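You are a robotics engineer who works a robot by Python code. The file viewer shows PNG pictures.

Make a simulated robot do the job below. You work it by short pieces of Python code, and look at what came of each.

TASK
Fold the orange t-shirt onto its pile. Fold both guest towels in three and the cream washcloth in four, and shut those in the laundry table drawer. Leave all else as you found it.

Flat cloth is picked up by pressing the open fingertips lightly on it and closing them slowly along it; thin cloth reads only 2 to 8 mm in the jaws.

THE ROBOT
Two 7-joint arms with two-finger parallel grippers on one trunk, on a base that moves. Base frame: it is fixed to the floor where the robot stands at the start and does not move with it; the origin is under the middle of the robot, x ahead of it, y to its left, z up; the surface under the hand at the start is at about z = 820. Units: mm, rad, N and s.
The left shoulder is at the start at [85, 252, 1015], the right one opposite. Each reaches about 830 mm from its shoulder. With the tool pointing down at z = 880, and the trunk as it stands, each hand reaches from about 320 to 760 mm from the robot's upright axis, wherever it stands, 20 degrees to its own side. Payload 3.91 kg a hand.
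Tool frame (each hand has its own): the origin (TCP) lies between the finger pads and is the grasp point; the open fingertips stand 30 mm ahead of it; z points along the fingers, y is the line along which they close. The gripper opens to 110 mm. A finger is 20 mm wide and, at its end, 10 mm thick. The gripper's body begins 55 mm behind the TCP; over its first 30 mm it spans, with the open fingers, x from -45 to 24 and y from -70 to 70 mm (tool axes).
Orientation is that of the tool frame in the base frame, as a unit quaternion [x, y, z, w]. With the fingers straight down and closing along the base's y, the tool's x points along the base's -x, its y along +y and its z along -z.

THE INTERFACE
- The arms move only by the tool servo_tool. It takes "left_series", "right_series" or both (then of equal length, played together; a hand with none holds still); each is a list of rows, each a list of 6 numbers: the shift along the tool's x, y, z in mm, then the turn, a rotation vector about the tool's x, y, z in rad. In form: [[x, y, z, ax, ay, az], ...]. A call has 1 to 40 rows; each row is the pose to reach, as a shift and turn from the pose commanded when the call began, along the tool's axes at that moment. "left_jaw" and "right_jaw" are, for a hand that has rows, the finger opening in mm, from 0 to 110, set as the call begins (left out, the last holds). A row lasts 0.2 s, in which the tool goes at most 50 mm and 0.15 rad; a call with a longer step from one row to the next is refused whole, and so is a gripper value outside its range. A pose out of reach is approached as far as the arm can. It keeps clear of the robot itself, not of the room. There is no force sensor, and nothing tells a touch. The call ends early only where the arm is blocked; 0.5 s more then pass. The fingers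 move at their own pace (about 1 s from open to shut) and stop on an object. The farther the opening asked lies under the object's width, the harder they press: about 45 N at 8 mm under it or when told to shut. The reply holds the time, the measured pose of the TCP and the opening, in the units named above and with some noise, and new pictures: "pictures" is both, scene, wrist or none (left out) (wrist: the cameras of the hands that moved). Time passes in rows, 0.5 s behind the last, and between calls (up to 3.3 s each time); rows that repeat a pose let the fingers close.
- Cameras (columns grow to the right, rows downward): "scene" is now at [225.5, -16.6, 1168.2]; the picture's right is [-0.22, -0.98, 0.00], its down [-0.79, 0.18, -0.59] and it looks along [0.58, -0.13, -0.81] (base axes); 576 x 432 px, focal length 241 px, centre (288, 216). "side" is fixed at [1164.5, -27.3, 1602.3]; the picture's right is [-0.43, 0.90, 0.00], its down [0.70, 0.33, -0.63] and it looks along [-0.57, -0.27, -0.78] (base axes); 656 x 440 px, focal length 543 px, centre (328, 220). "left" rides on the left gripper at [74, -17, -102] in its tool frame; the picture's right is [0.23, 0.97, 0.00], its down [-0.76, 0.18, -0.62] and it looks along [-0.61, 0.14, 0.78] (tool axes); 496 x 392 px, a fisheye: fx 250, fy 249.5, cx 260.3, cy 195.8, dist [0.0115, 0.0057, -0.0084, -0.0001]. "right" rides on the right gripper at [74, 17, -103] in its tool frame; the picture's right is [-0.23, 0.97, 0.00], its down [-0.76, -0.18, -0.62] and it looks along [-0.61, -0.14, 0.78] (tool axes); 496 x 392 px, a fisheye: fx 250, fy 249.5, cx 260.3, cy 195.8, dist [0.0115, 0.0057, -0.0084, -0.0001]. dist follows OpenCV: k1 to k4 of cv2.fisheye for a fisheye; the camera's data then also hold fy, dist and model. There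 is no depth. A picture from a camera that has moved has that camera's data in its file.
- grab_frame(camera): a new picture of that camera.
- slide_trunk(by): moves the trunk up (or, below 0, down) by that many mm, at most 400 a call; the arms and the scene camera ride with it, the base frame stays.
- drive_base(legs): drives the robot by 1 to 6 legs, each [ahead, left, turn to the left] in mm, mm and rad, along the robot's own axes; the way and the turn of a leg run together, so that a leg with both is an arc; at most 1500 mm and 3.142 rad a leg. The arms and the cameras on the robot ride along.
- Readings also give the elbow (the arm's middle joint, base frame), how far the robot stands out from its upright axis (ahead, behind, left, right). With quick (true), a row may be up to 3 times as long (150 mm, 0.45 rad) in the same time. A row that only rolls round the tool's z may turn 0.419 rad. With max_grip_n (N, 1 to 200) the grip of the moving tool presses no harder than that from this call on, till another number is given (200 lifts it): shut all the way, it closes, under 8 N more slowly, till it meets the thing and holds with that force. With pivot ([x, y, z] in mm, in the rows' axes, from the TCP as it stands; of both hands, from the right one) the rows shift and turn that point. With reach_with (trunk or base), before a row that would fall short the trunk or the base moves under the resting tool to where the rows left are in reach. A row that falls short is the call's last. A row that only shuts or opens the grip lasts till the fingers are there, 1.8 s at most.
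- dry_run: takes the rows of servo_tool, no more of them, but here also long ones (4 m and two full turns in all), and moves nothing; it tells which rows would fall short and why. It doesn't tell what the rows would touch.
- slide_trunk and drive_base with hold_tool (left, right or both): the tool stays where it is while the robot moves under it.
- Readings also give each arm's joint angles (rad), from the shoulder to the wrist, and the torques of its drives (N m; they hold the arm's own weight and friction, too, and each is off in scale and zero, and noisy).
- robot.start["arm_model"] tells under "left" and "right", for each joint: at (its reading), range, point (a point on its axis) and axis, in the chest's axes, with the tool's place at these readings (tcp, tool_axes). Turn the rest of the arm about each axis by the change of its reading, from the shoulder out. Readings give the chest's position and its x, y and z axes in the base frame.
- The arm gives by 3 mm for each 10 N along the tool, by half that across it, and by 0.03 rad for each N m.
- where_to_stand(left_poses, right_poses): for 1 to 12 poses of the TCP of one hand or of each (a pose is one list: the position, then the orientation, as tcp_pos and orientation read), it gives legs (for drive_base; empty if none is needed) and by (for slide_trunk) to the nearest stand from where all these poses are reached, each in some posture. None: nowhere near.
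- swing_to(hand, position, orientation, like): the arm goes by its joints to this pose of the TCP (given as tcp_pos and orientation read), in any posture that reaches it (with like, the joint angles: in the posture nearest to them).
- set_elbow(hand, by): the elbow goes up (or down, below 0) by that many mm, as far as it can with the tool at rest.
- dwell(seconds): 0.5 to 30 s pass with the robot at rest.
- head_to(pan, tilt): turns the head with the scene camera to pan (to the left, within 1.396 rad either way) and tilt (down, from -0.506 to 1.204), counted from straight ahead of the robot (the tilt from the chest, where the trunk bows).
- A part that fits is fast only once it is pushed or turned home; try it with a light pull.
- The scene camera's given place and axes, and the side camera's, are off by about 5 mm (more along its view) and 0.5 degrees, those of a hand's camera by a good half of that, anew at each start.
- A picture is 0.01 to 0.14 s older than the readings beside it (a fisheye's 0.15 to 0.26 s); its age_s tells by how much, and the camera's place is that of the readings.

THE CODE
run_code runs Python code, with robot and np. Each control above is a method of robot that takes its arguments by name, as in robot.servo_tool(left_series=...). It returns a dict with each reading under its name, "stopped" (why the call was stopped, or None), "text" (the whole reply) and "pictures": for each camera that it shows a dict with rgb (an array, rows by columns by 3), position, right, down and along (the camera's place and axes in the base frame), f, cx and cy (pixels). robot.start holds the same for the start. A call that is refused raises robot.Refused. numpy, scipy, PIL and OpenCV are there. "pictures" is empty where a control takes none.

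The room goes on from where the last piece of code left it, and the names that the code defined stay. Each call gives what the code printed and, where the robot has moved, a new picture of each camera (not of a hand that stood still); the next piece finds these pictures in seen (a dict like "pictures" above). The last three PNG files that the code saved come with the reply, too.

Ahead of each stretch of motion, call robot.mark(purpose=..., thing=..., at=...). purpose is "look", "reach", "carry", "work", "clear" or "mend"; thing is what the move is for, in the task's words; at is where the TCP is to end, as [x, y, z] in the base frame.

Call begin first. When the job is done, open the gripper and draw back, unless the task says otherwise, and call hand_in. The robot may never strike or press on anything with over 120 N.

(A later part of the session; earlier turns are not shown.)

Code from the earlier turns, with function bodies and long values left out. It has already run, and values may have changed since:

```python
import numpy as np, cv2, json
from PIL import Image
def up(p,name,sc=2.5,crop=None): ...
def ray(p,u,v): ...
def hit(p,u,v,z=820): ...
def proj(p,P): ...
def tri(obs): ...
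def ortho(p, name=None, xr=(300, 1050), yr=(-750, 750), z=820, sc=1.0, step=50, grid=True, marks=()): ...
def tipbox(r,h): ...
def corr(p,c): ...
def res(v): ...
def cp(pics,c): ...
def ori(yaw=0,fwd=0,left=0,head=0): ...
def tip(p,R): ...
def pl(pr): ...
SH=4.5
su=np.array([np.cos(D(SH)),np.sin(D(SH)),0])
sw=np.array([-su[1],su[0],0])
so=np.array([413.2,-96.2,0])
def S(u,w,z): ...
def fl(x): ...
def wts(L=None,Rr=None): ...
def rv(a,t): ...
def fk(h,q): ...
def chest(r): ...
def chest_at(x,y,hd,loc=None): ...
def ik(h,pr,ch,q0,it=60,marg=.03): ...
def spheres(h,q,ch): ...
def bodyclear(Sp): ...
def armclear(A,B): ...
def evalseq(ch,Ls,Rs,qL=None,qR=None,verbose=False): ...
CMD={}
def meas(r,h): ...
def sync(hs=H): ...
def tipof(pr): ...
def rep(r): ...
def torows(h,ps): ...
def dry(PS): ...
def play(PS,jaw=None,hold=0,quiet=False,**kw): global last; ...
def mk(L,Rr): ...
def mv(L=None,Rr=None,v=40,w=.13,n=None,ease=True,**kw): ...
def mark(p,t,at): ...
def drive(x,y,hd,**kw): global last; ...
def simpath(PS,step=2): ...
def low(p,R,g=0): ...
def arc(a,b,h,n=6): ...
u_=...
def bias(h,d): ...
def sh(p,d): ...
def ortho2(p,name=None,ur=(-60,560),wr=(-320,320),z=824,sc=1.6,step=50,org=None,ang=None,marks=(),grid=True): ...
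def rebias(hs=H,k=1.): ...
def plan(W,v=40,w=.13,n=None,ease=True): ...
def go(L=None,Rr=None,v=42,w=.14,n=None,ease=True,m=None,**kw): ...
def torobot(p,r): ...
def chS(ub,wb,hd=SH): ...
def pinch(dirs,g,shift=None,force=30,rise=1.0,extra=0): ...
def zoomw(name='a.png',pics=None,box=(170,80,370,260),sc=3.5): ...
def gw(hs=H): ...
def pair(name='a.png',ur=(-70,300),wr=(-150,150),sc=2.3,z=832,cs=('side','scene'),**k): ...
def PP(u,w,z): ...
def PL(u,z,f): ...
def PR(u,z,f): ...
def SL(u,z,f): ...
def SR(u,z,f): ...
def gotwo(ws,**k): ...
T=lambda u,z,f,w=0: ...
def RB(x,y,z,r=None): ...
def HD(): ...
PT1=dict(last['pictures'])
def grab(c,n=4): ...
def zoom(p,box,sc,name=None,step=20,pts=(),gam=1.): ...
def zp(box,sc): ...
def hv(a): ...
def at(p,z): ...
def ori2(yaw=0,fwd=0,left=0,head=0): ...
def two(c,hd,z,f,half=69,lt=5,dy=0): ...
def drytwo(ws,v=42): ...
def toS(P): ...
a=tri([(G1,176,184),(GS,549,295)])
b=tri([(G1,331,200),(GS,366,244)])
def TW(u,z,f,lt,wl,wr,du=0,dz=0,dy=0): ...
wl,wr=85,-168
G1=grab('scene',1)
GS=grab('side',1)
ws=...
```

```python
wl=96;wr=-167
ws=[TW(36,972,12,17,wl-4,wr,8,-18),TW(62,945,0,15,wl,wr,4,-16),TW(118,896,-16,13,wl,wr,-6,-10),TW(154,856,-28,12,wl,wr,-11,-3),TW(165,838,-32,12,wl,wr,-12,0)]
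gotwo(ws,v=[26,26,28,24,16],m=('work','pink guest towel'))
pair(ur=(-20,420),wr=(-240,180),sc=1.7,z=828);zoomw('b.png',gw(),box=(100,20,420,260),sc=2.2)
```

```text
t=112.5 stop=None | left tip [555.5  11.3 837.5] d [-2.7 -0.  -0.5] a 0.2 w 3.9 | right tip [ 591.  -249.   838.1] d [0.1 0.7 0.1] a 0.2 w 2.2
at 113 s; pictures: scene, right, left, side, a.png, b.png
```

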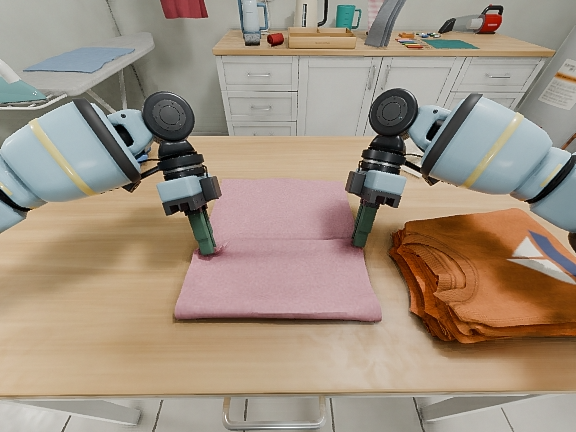

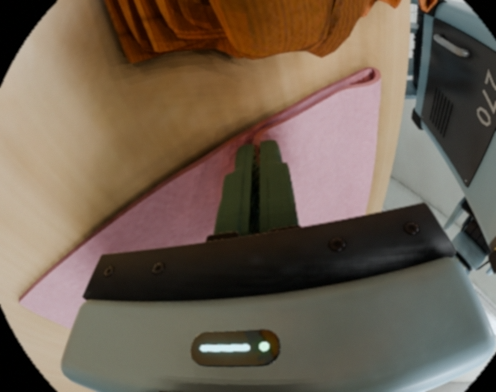

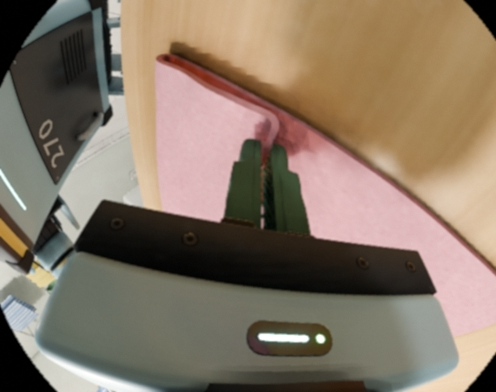

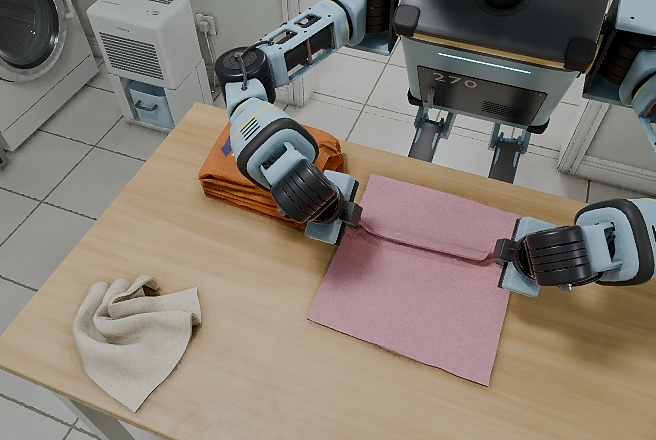

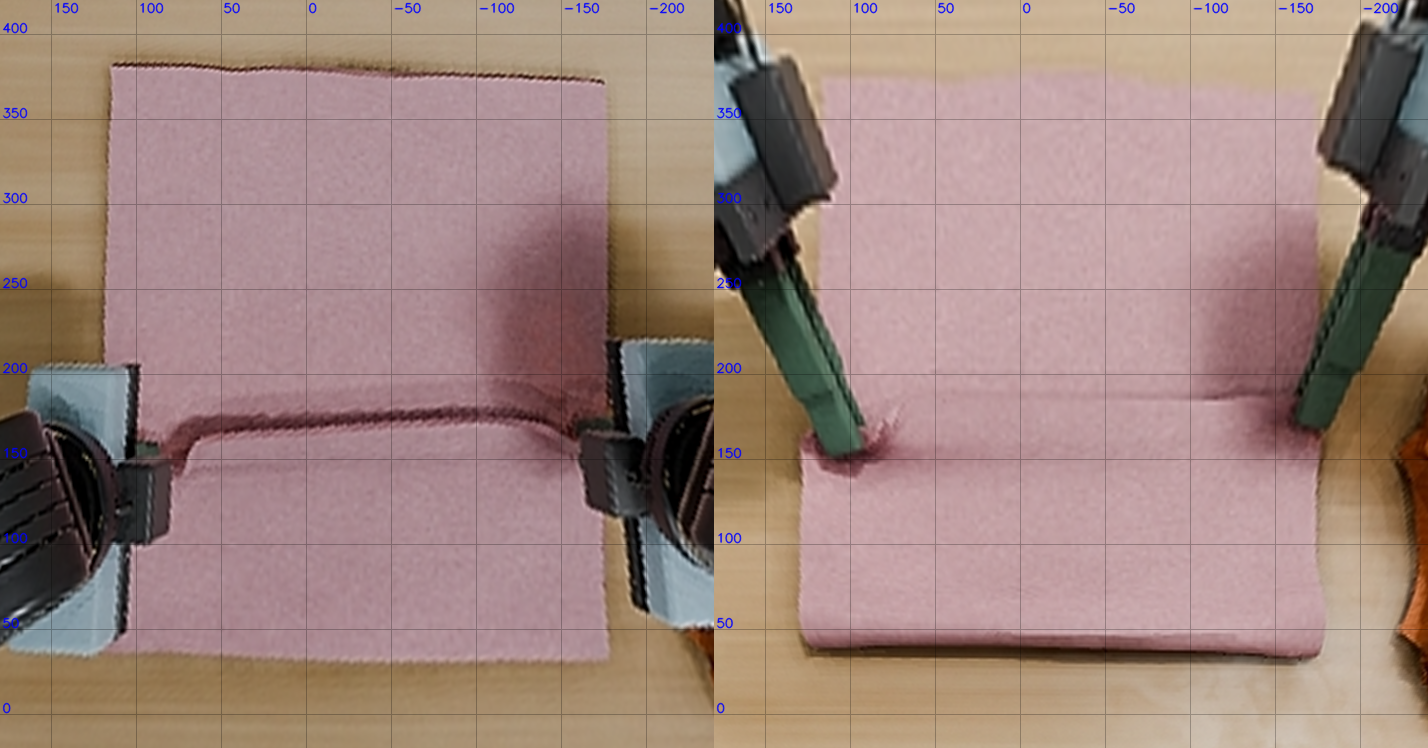

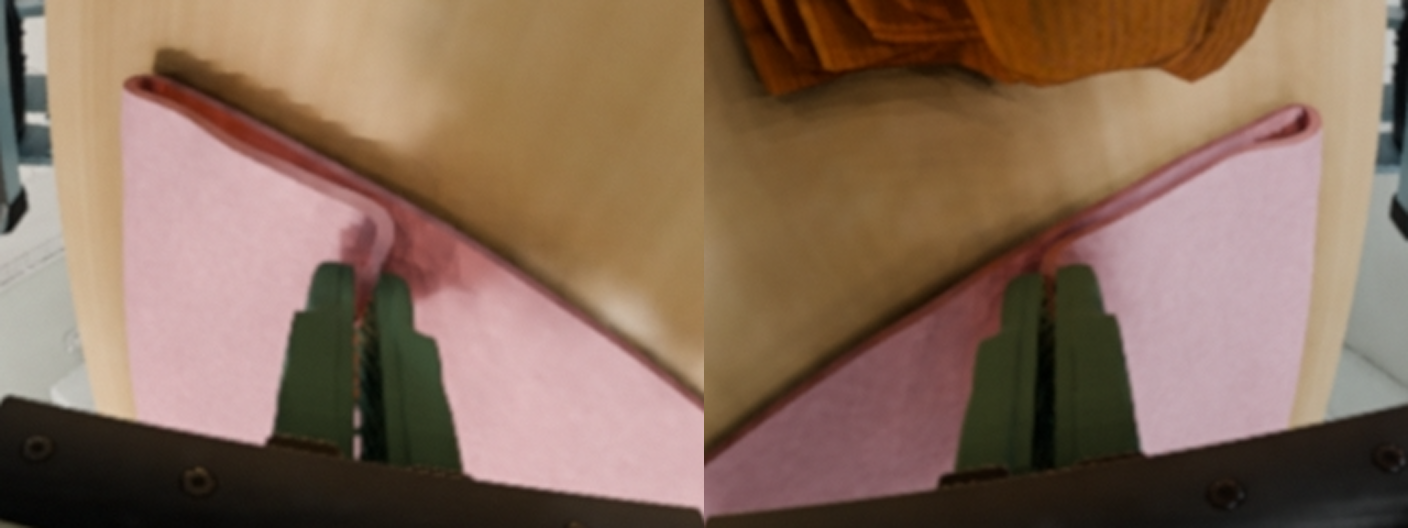

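```python
def farg(u,w,side,z,g=44,ang=25,lean=15,du=30,dw=24,hd=SH,P=None):
    """pinch at a far corner (u,w); side +1 left, -1 right"""
    P=P or S;d=hv(hd+side*ang);a=P(u-du,w-side*dw,0)
    return low(at(a+d*g/2,z),ori2(-90*side,0,-lean*side,hd+side*ang),g),d
(gL,dL),(gR,dR)=farg(379,116,1,817.5),farg(369,-177,-1,817.5)
ws=[TW(178,845,-24,12,wl,wr,-8),TW(208,843,-12,12,wl+2,wr,-2),TW(240,848,-4,12,wl+2,wr,0),(u_(sh(gL,-su*45),42),u_(sh(gR,-su*45),42)),(u_(gL,16),u_(gR,16))]
gotwo(ws,v=[14,16,20,36,28],m=('reach','pink guest towel'),jaw=44)
pair(ur=(-20,420),wr=(-240,180),sc=1.7,z=826)
a=ortho2(grab('left',1),None,ur=(290,430),wr=(20,160),sc=4.5,step=20,z=824);b=ortho2(grab('right',1),None,ur=(290,430),wr=(-220,-80),sc=4.5,step=20,z=824)
Image.fromarray(np.hstack([a,b])).save('b.png')
```

```text
t=115.2 stop=None | left tip [772.3  35.5 836.3] d [-0.6  1.7  0.2] a 0.3 w 44.1 | right tip [ 784.  -232.8  836.5] d [ 0.4 -2.8  0.4] a 0.5 w 44.3
at 115 s; pictures: scene, right, left, side, a.png, b.png
```

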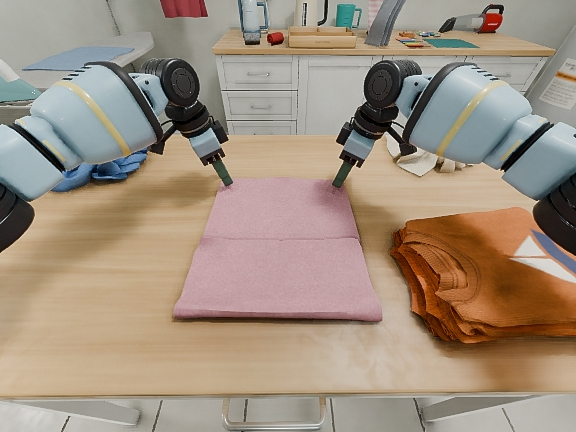

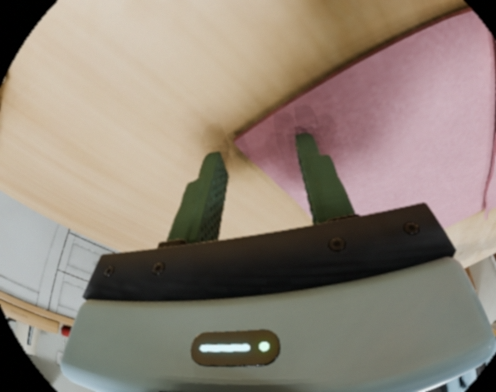

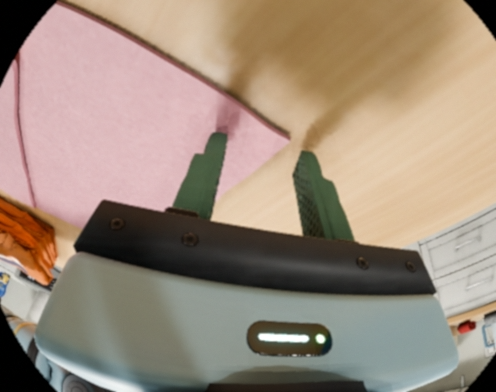

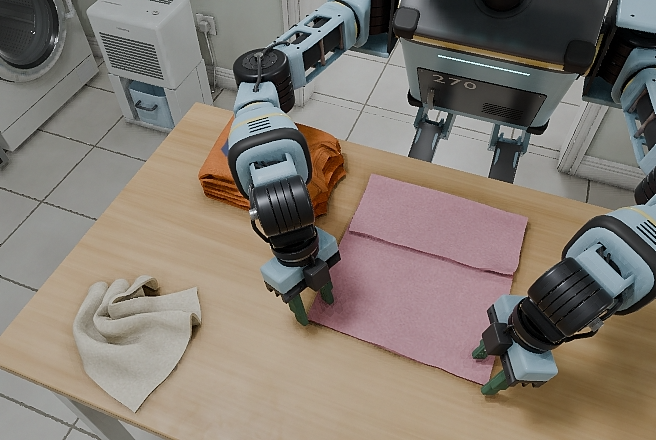

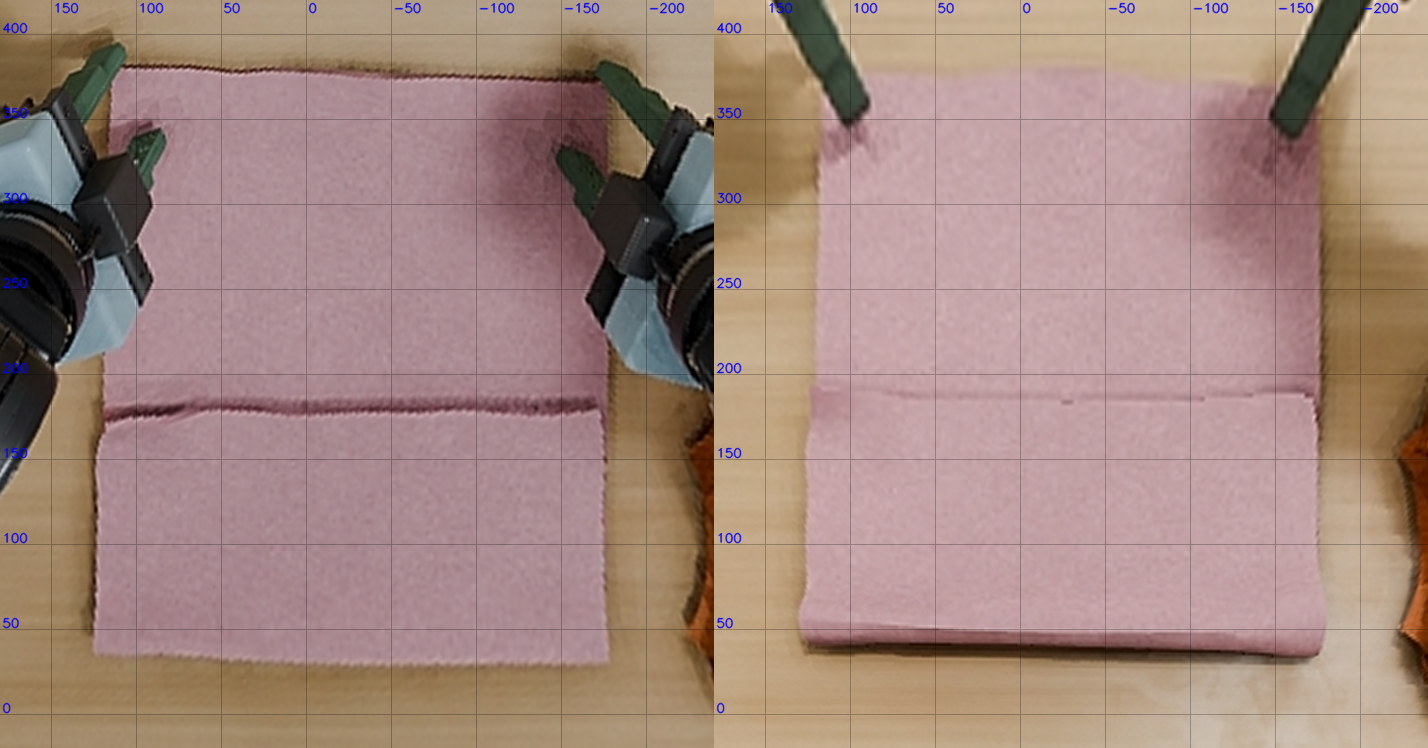

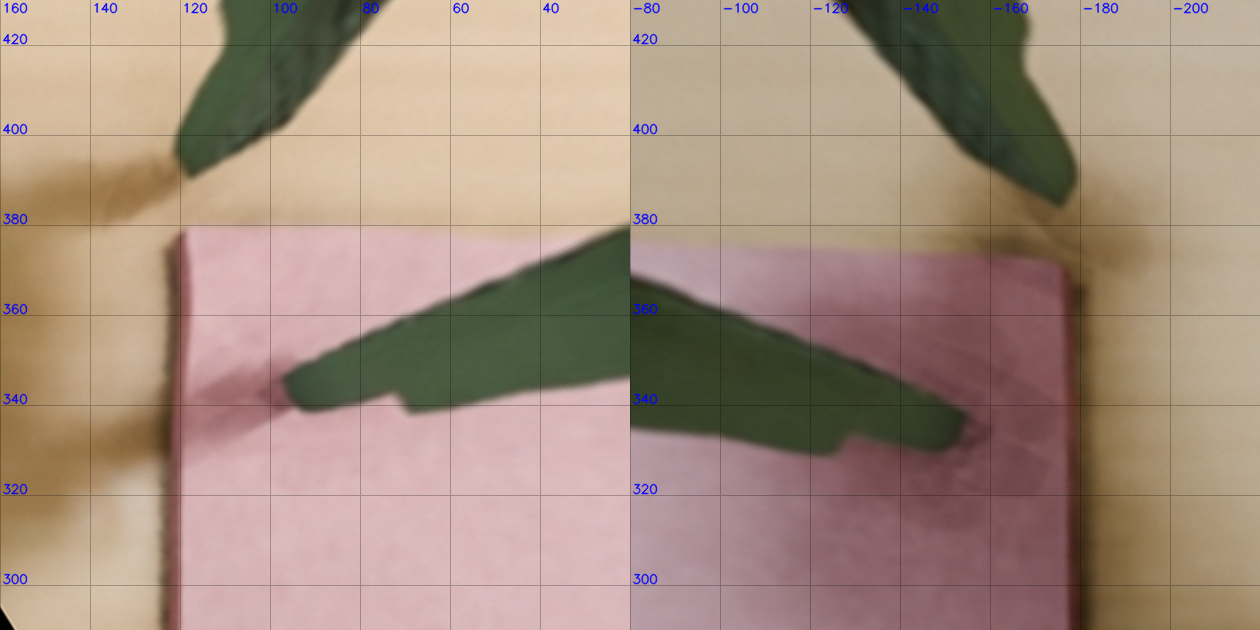

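```python
def farg(u,w,side,z,g=44,ang=25,lean=15,du=30,dw=24,hd=SH,P=None,f=0):
    P=P or S;d=hv(hd+side*ang);a=P(u-du,w-side*dw,0)
    return low(at(a+d*g/2,z),ori2(-90*side,f,-lean*side,hd+side*ang),g),d
rebias(k=.8)
for lean in(4,7,10,13):
    (gL,dL),(gR,dR)=farg(379,118,1,816.5,lean=lean,du=33,dw=27,f=-2),farg(371,-177,-1,816.5,lean=lean,du=33,dw=27,f=-2)
    r=drytwo([(gL,gR)],v=10)
    if 'every' in r['text']:break
print(lean)
gotwo([(gL,gR)],v=10,hold=1)
pinch({'left':-dL+[0,0,-.05],'right':-dR+[0,0,-.05]},44,force=40,rise=1)
zoomw('a.png',gw())
```

```text
4 dry: every row is in reach
4
t=116.5 stop=None | left tip [768.4  31.3 822.8] d [-1.7 -1.   4.5] a 0.4 w 43.7 | right tip [ 782.8 -226.7  822.7] d [0.2 0.1 4.4] a 0.3 w 43.9 
t=119.3 stop=None | left tip [755.4  22.9 823.7] d [-0.8 -1.7  6.2] a 0.3 w 13.8 | right tip [ 769.1 -219.6  823.7] d [1.3 1.8 6.2] a 0.6 w 5.7 
t=120.2 stop=None | left tip [754.7  21.2 823. ] d [-0.6 -2.9  4.6] a 0.2 w 3.7 | right tip [ 768.6 -218.5  824.4] d [1.8 2.6 6. ] a 0.4 w 4.1
at 120 s; pictures: scene, right, left, side, a.png
```

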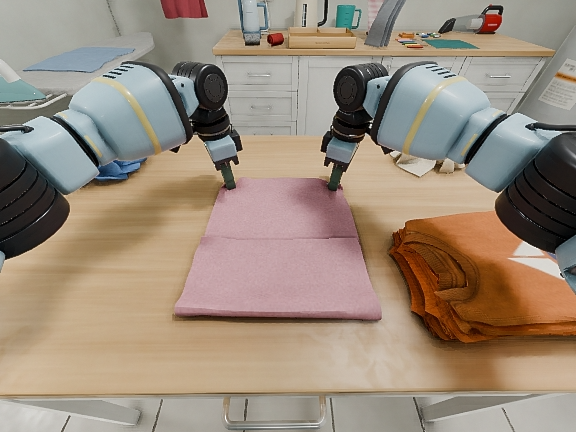

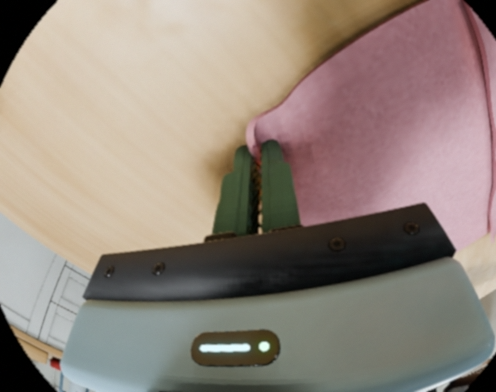

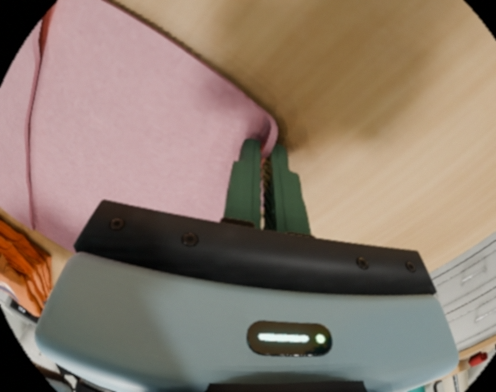

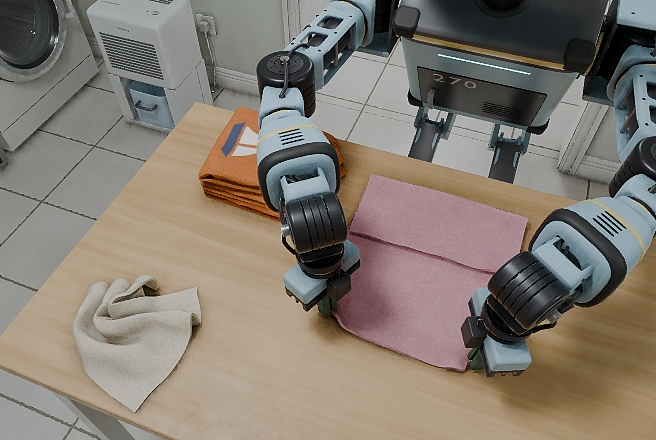

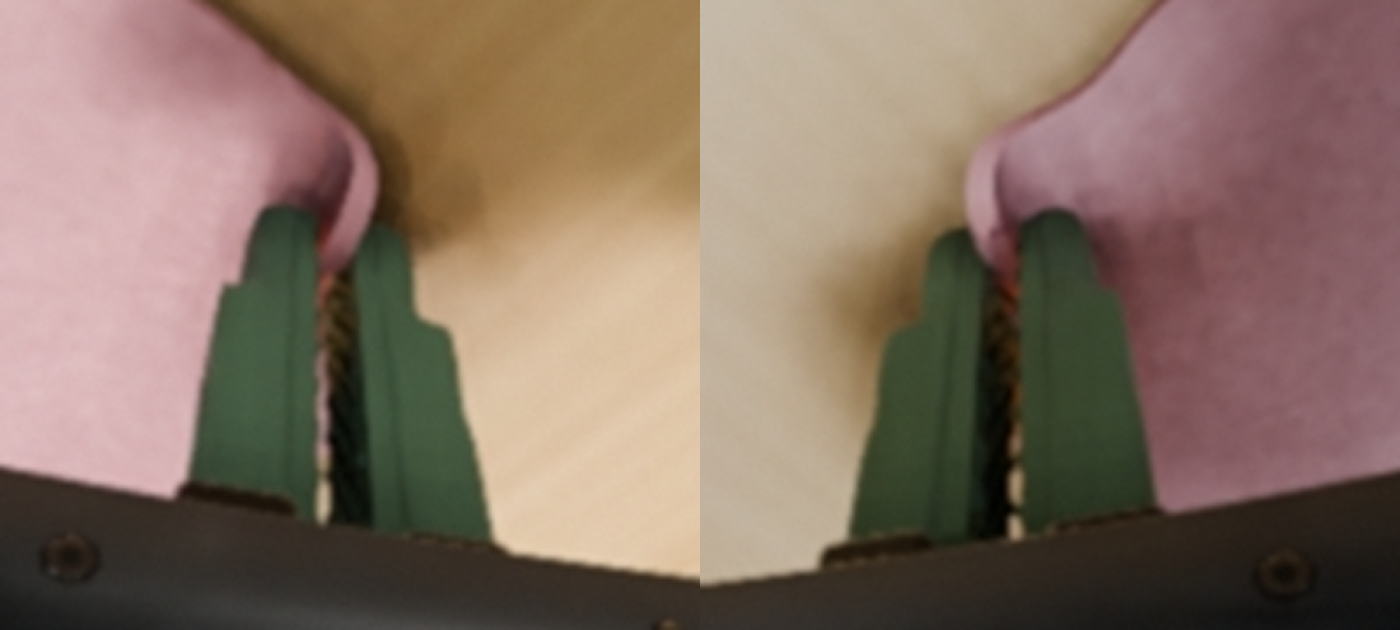

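```python
def TT(ul,wl,ur,wr,z,f,lt,dy=0,P=None,hd=SH):
    P=P or S
    return tip(P(ul,wl,z),ori2(-90-dy,f,-lt,hd)),tip(P(ur,wr,z),ori2(90+dy,f,lt,hd))
ws=[TT(336,92,330,-150,856,0,8,-22),TT(290,94,284,-151,912,4,12,-14),TT(210,95,204,-152,944,12,15,-5),TT(130,97,124,-152,914,22,15,3),TT(88,98,82,-152,870,28,14,8),TT(74,98,68,-152,846,30,13,10)]
gotwo(ws,v=[22,30,30,30,26,16],m=('work','pink guest towel'))
pair(ur=(-20,280),wr=(-240,180),sc=1.7,z=832);zoomw('b.png',gw(),box=(100,20,420,260),sc=2.2)
```

```text
NOT MOVED 16 left hand would fall short: row 14, 15, 16 (row 14: joint 4 at its end (1 is at the shoulder); short by 10.0 mm and 0.017 rad; the last pose is in reach with the trunk moved by 100.0 mm; with reach_with the robot looks for a place from which the rows are in reach)
right hand would fall short: row 14, 15, 16 (row 14: joint 4 at its end (1 is at the shoulder); short by 15.0 mm and 0.035 rad; the last pose is in reach with the trunk moved by 150.0 mm; with reach_with the robot looks for a place from which the rows are in reach) (42, 54, 116)
Traceback (most recent call last):
  File "code63", line 6, in <module>
    gotwo(ws,v=[22,30,30,30,26,16],m=('work','pink guest towel'))
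    ~~~~~^^^^^^^^^^^^^^^^^^^^^^^^^^^^^^^^^^^^^^^^^^^^^^^^^^^^^^^^
  File "code38", line 5, in gotwo
    def gotwo(ws,**k): return go([a[0] for a in ws],[a[1] for a in ws],**k)
                              ~~^^^^^^^^^^^^^^^^^^^^^^^^^^^^^^^^^^^^^^^^^^^
  File "code25", line 20, in go
    print('NOT MOVED',len(next(iter(PS.values()))),r['text'],simpath(PS));raise RuntimeError('reach')
                                                                          ^^^^^^^^^^^^^^^^^^^^^^^^^^^
RuntimeError: reach
at 120 s; pictures: scene, side
```

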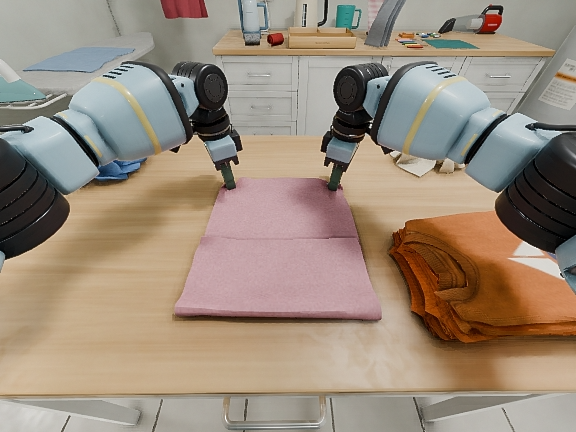

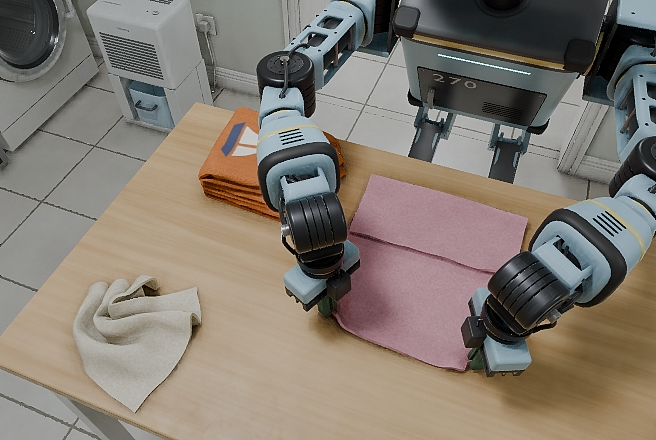

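```python
ws=[TT(336,92,330,-150,856,0,8,-22),TT(290,94,284,-151,912,4,12,-14),TT(210,95,204,-152,944,10,14,-5),TT(130,97,124,-152,914,16,12,3),TT(88,98,82,-152,870,19,9,8),TT(74,98,68,-152,844,19,7,10)]
gotwo(ws,v=[22,30,30,30,26,16],m=('work','pink guest towel'))
pair(ur=(-20,280),wr=(-240,180),sc=1.7,z=832);zoomw('b.png',gw(),box=(100,20,420,260),sc=2.2)
```

```text
t=123.7 stop=None | left tip [478.    2.2 843.7] d [-1.2 -5.1 -0.3] a 0.1 w 3.4 | right tip [ 494.3 -239.5  847. ] d [1.3 3.  2.9] a 0.3 w 4.0
at 124 s; pictures: scene, right, left, side, a.png, b.png
```

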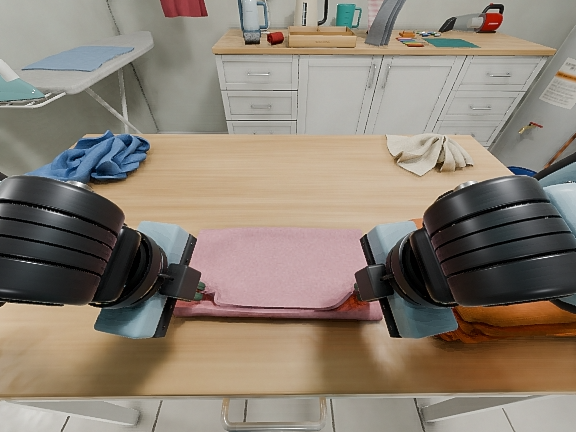

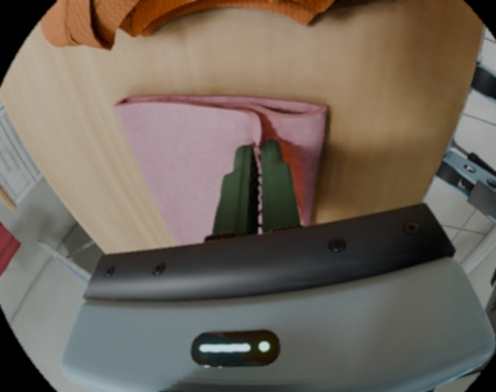

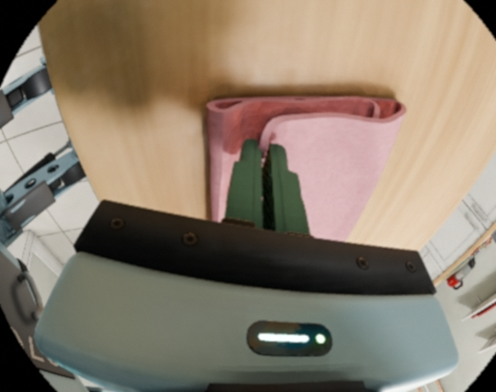

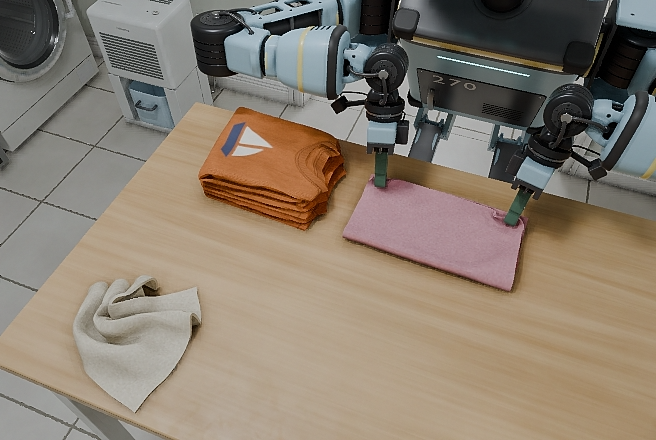

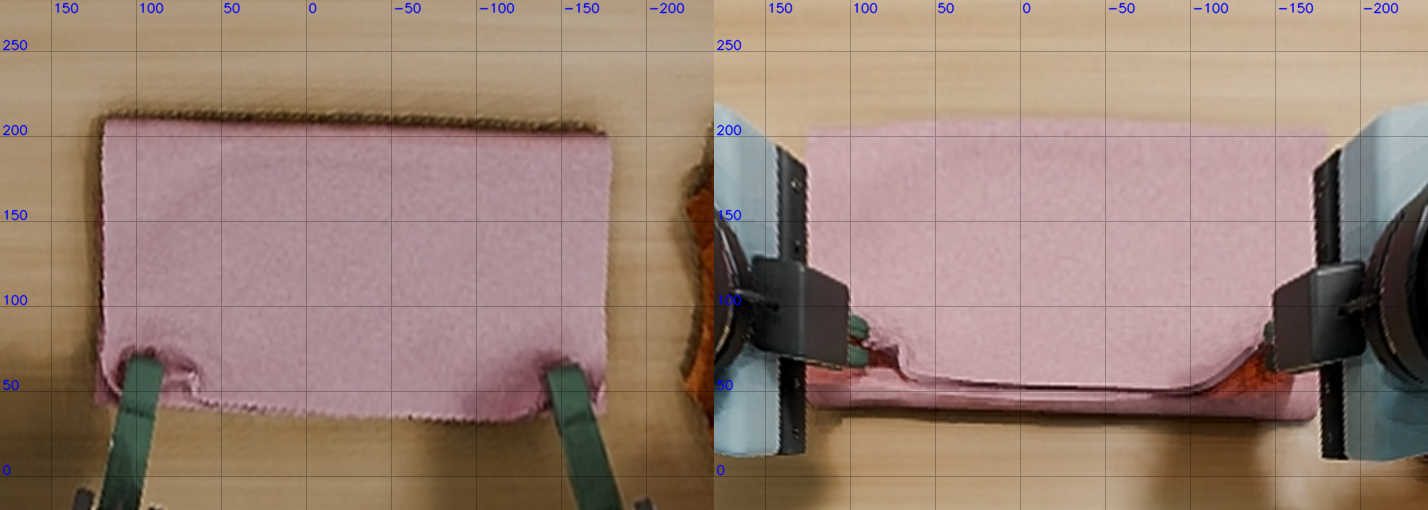

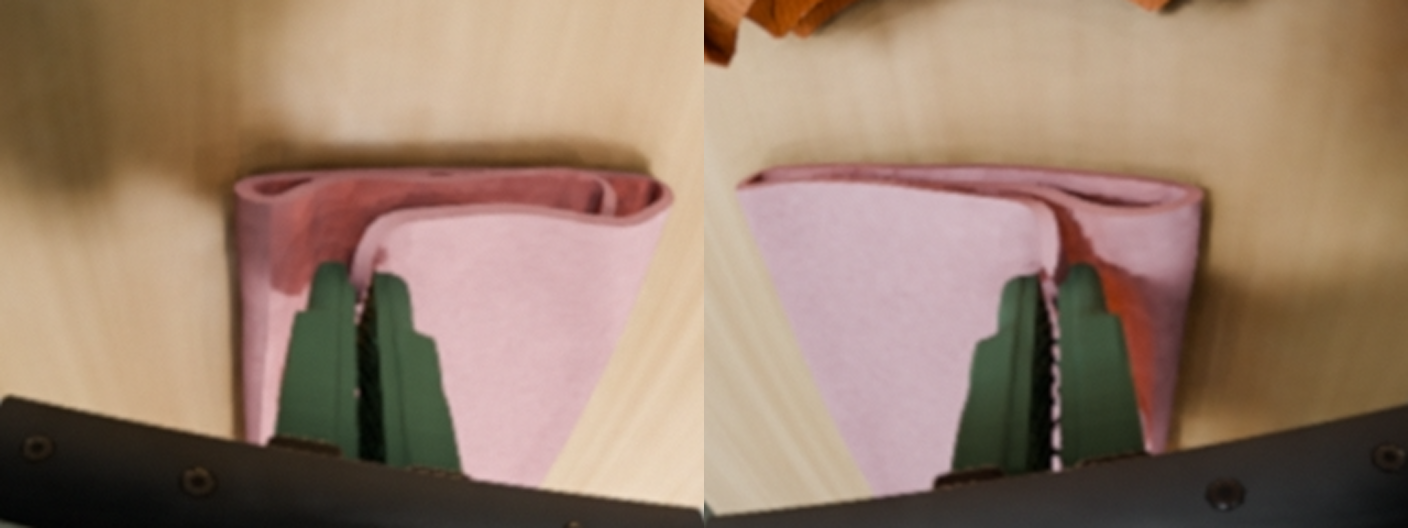

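```python
rebias(k=.7)
ws=[TT(60,99,54,-153,848,14,7,10),TT(40,102,34,-156,846,6,7,10),TT(16,104,10,-158,848,0,7,8),TT(10,125,4,-175,890,0,8,0),TT(60,240,60,-260,965,8,4,-45)]
gotwo(ws,v=[12,16,18,30,44],m=('clear','pink guest towel'),jaw=44)
pair(ur=(-20,280),wr=(-240,180),sc=1.7,z=834)
```

```text
t=126.7 stop=None | left tip [455.1 149.4 965.6] d [1.  1.7 0.6] a 0.2 w 43.7 | right tip [ 492.  -350.7  964.1] d [-1.4 -0.1 -0.9] a 0.2 w 43.8
at 127 s; pictures: scene, right, left, side, a.png
```

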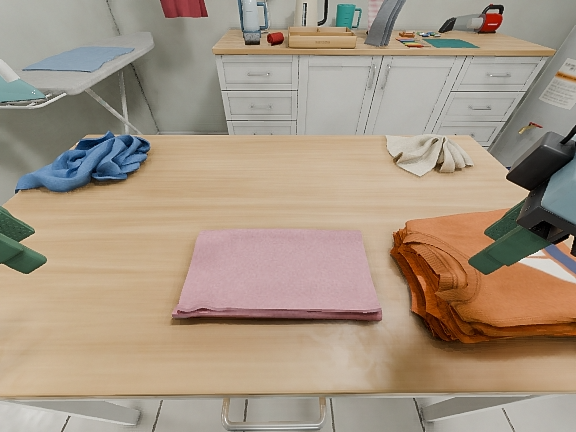

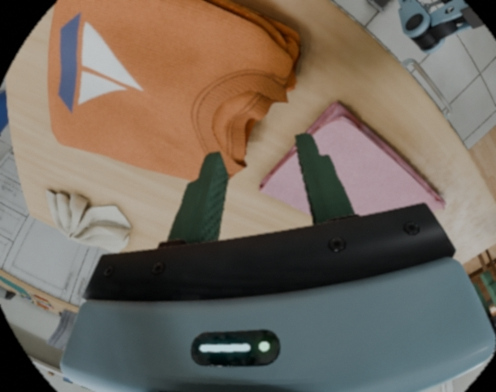

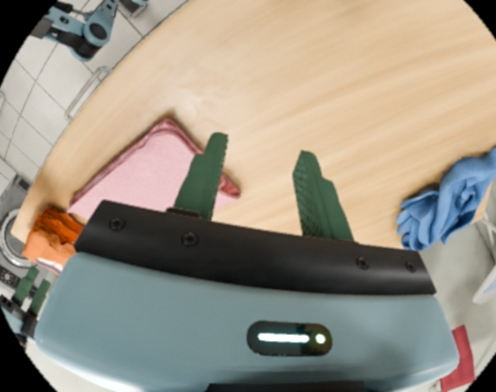

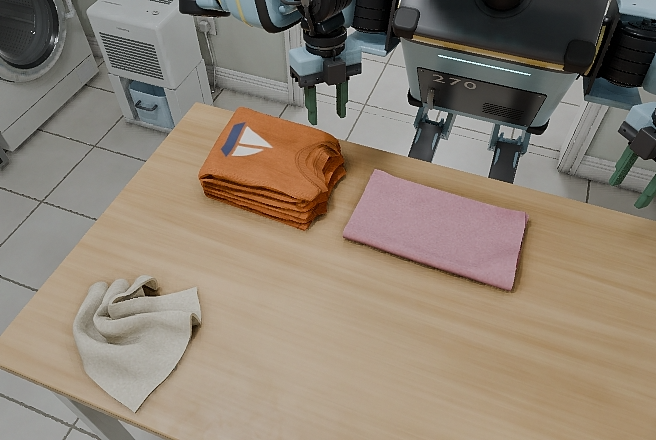

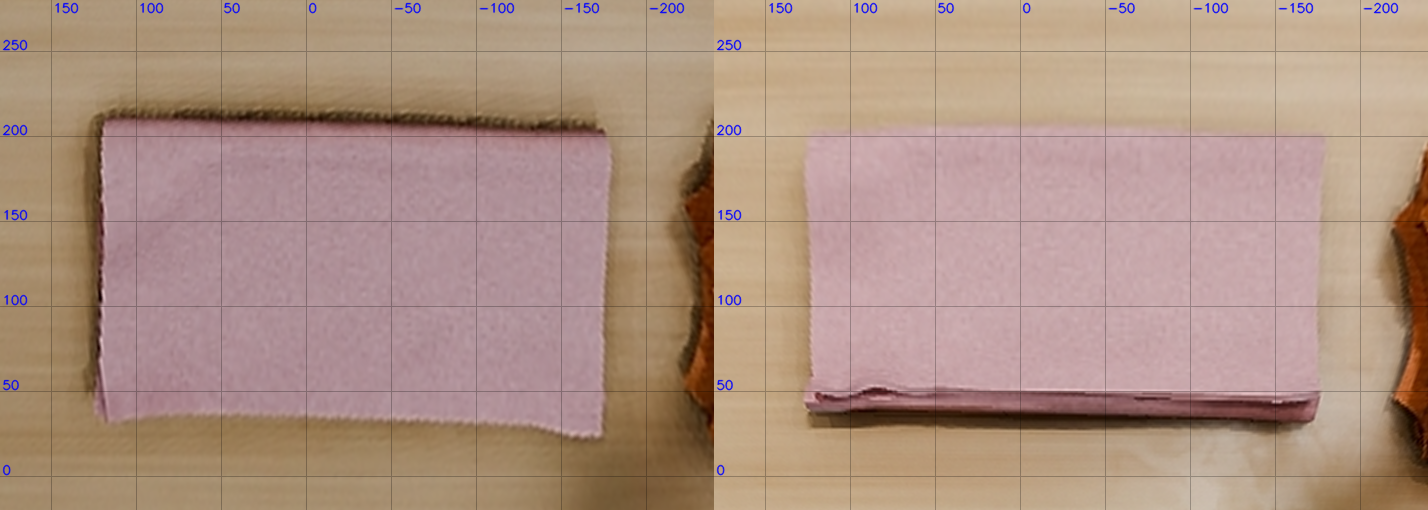

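```python
B0=grab('scene')
mark('reach','blue guest towel',[750,450,900])
b=S(-250,385,0);drive(b[0],b[1],SH)
B1=grab('scene');BL=grab('left')
zoom(B1,(150,110,370,260),6,'a.png',gam=.8);zoom(cp(PT1,'scene'),(185,75,330,160),8,'b.png',gam=.8);zoom(B0,(10,120,160,200),8,'c.png',gam=.8)
```

```text
stopped in leg 1: the robot was blocked (the scanner: something stands in the base's way); the commanded pose is now the measured one [130.1, 233.0, 0.077] [199.4, 237.1, 1027.4]
t=134.6 stop=stopped in leg 1: the robot was blocked (the scanner: something stands in the base's way); the commanded pose is now the measured one | left tip [506.6 531.1 966. ] d [0. 0. 0.] a 0.0 w 43.7 | right tip [542.5  32.  963.2] d [0. 0. 0.] a 0.0 w 43.8
at 135 s; pictures: scene, right, left, side, a.png, b.png, c.png
```

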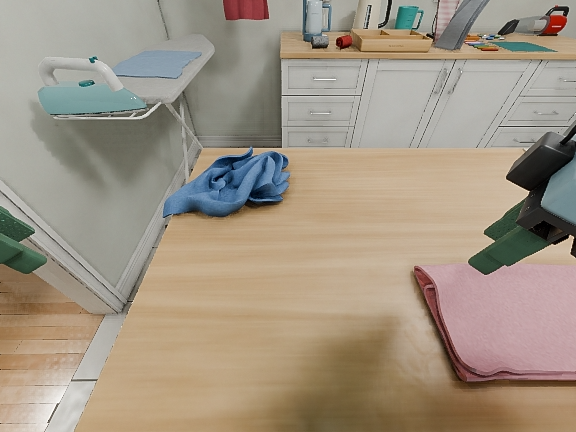

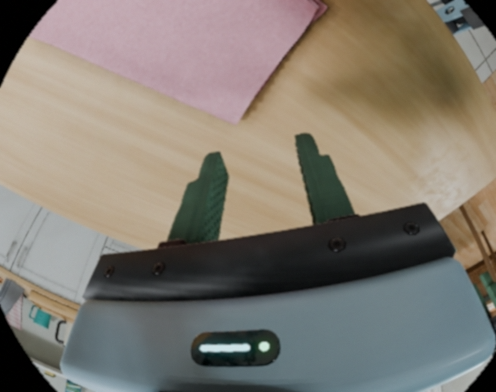

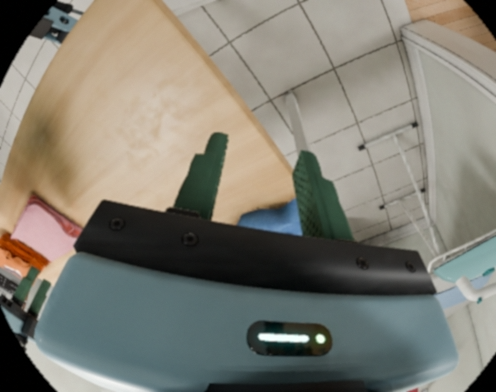

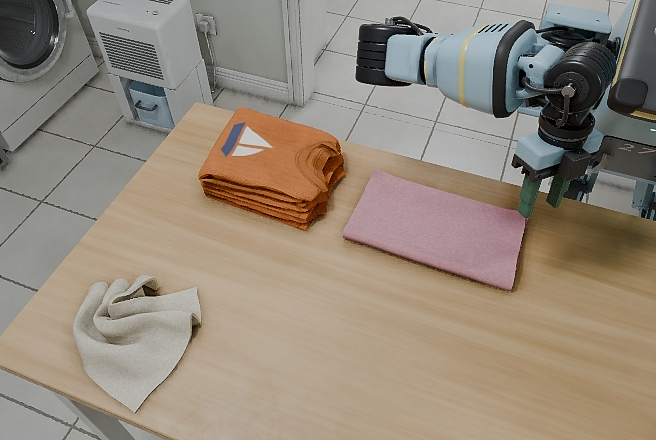

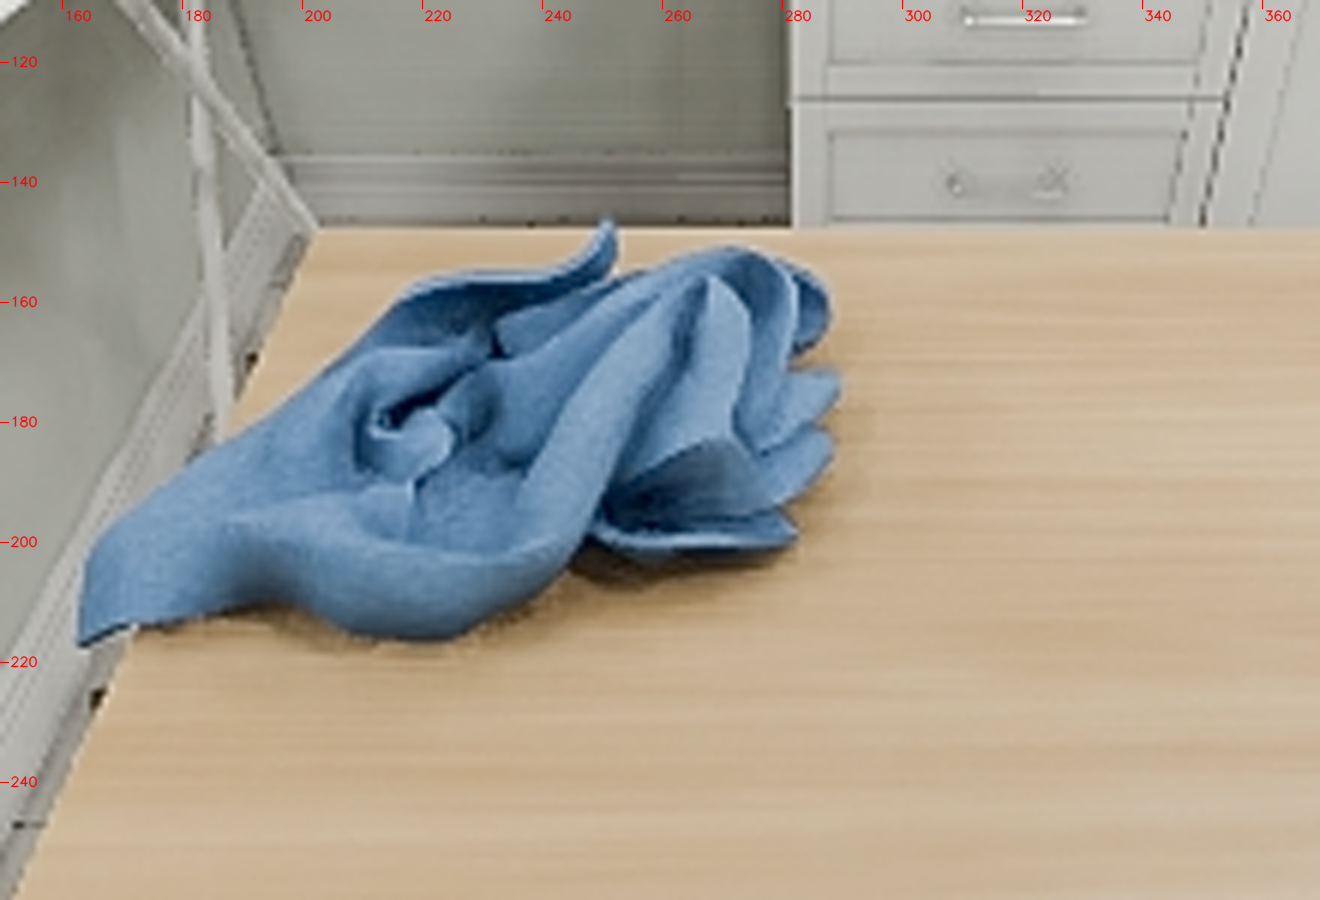

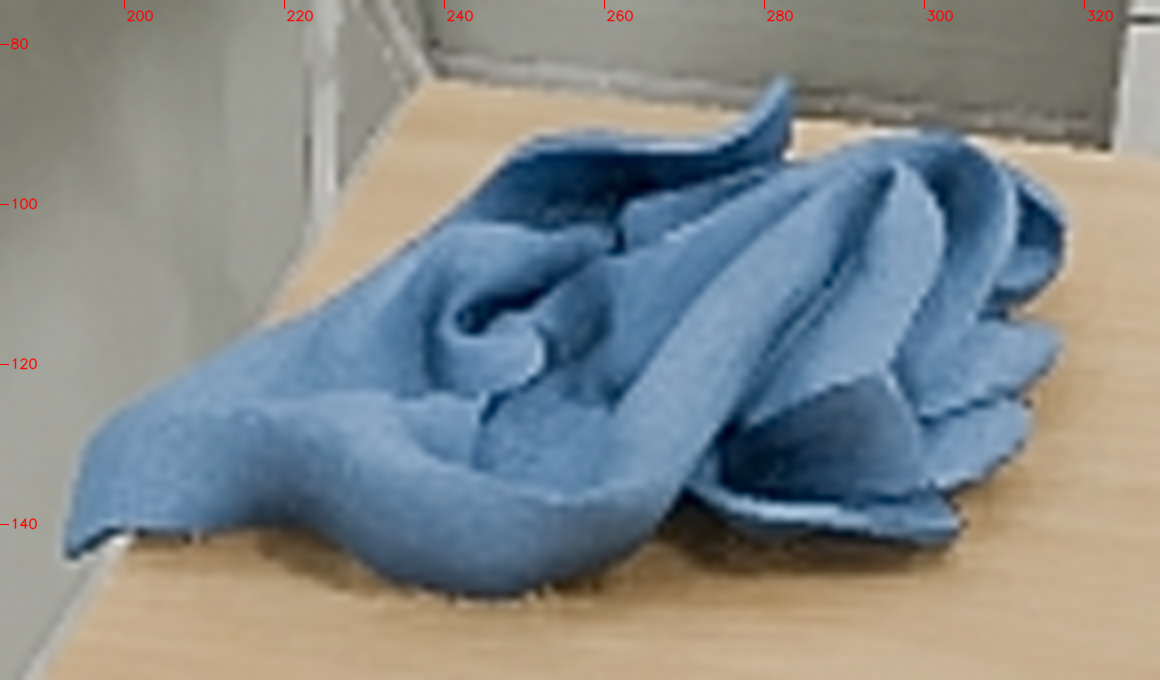

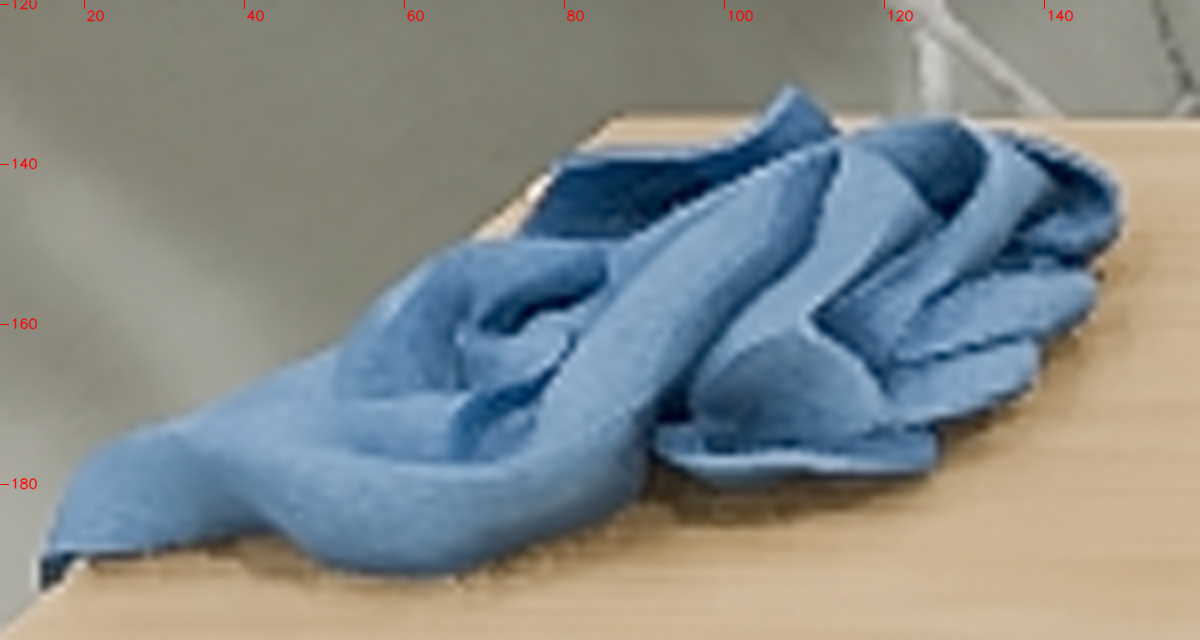

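```python
T1=cp(PT1,'scene');T1L=cp(PT1,'left')
z1=zp((150,110),6);z2=zp((185,75),8);z3=zp((10,120),8)
print('A',tri([(B1,*z1(78,645)),(T1,*z2(66,556)),(T1L,285,186)]))
print('B',tri([(B1,*z1(608,218)),(T1,*z2(783,76)),(B0,*z3(792,87))]))
print('knee',tri([(B1,*z1(412,287)),(T1,*z2(530,143)),(B0,*z3(562,160))]))
print('bend',tri([(B1,*z1(555,270)),(T1,*z2(715,148)),(B0,*z3(730,148))]))
print('C?',tri([(B1,*z1(797,540)),(T1,*z2(960,535)),(B0,*z3(935,468))]))
print('peak',tri([(B1,*z1(712,278)),(T1,*z2(895,163)),(B0,*z3(840,145))]))
print('table edge',hit(B1,168,221).round(),hit(B1,202,148).round(),hit(B1,75,430).round(),hit(T1L,*np.array([668,470])/2.5).round())
print('leg',hit(T1,236,362,0).round(), 'iron', tri([(B1,146,106),(T1,190,38)]),tri([(B1,50,116),(T1,108,43)]))
zoom(T1L,(180,150,320,260),7,'a.png',gam=.8)
```

```text
A (array([712.4, 535.2, 803.5]), [0.1, 0.4, 0.4])
B (array([880.5, 363.1, 885.7]), [0.5, 0.4, 0.8])
knee (array([860. , 439. , 865.6]), [1.9, 1.3, 1.1])
bend (array([864.1, 381.4, 871.2]), [1.5, 1.7, 0.3])
C? (array([762. , 278.6, 826.4]), [0.1, 0.8, 0.9])
peak (array([833. , 316.3, 890.9]), [1.0, 1.1, 0.5])
table edge [687. 507. 820.] [974. 528. 820.] [369. 478. 820.] [697. 507. 820.]
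leg [352. 422.   0.] iron (array([1242.4,  823.5,  824.4]), [0.8, 0.8]) (array([1275.3, 1260.4,  757.5]), [5.0, 5.0])
at 135 s; pictures: a.png
```

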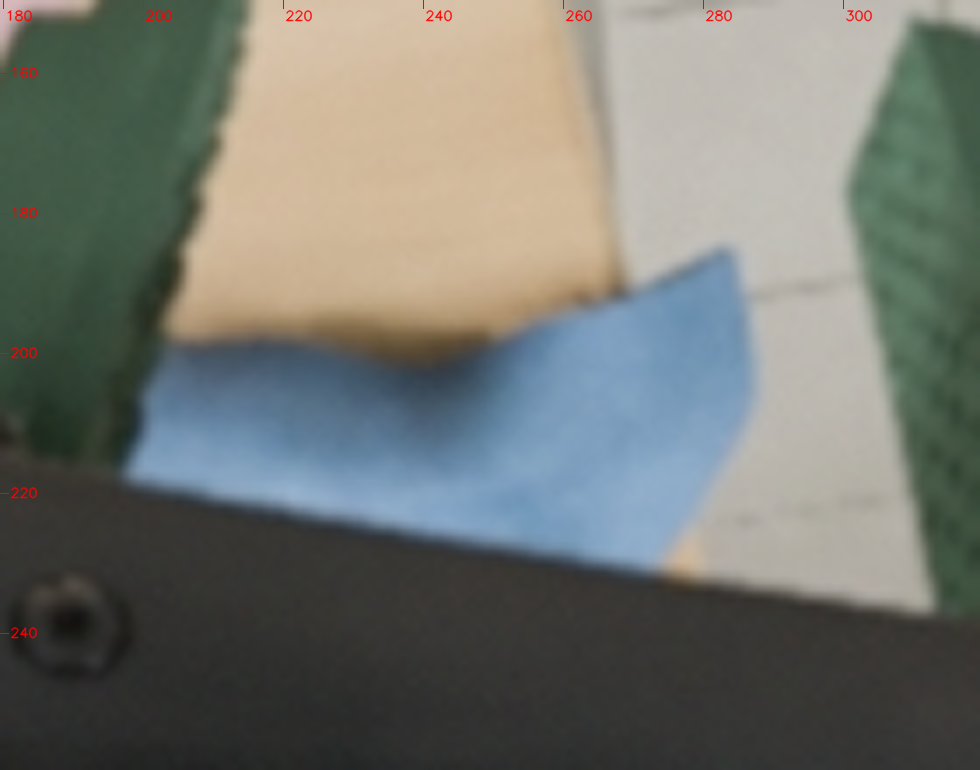

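```python
aA=-55;RA=ori(aA+90);anchA=np.array([733,500,0.]);gA=tip(at(anchA-25*hv(aA),818),RA)
RBv=ori2(90,32,38,SH)
go([tip([620,535,930],ori(0,fwd=4)),u_(gA,55)],[tip([690,170,965],ori2(70,22,20,SH)),tip([845,335,935],RBv)],v=46,m=('reach','blue guest towel'),jaw={'left':50,'right':34})
GL=grab('left');GR=grab('right')
Image.fromarray(np.hstack([zoom(GL,(100,20,420,240),2.3,pts=[[712.4,535.2,803.5],at(anchA,825)],gam=.8),zoom(GR,(100,20,420,240),2.3,pts=[[880.5,363.1,885.7],[864,381,871]],gam=.8)])).save('a.png')
```

```text
t=137.4 stop=None | left tip [718.4 521.3 871.6] d [-0.2  0.8 -1.4] a 0.2 w 50.6 | right tip [844.4 333.3 936.7] d [-0.7 -1.7  1.7] a 0.2 w 34.5
at 137 s; pictures: scene, right, left, side, a.png
```

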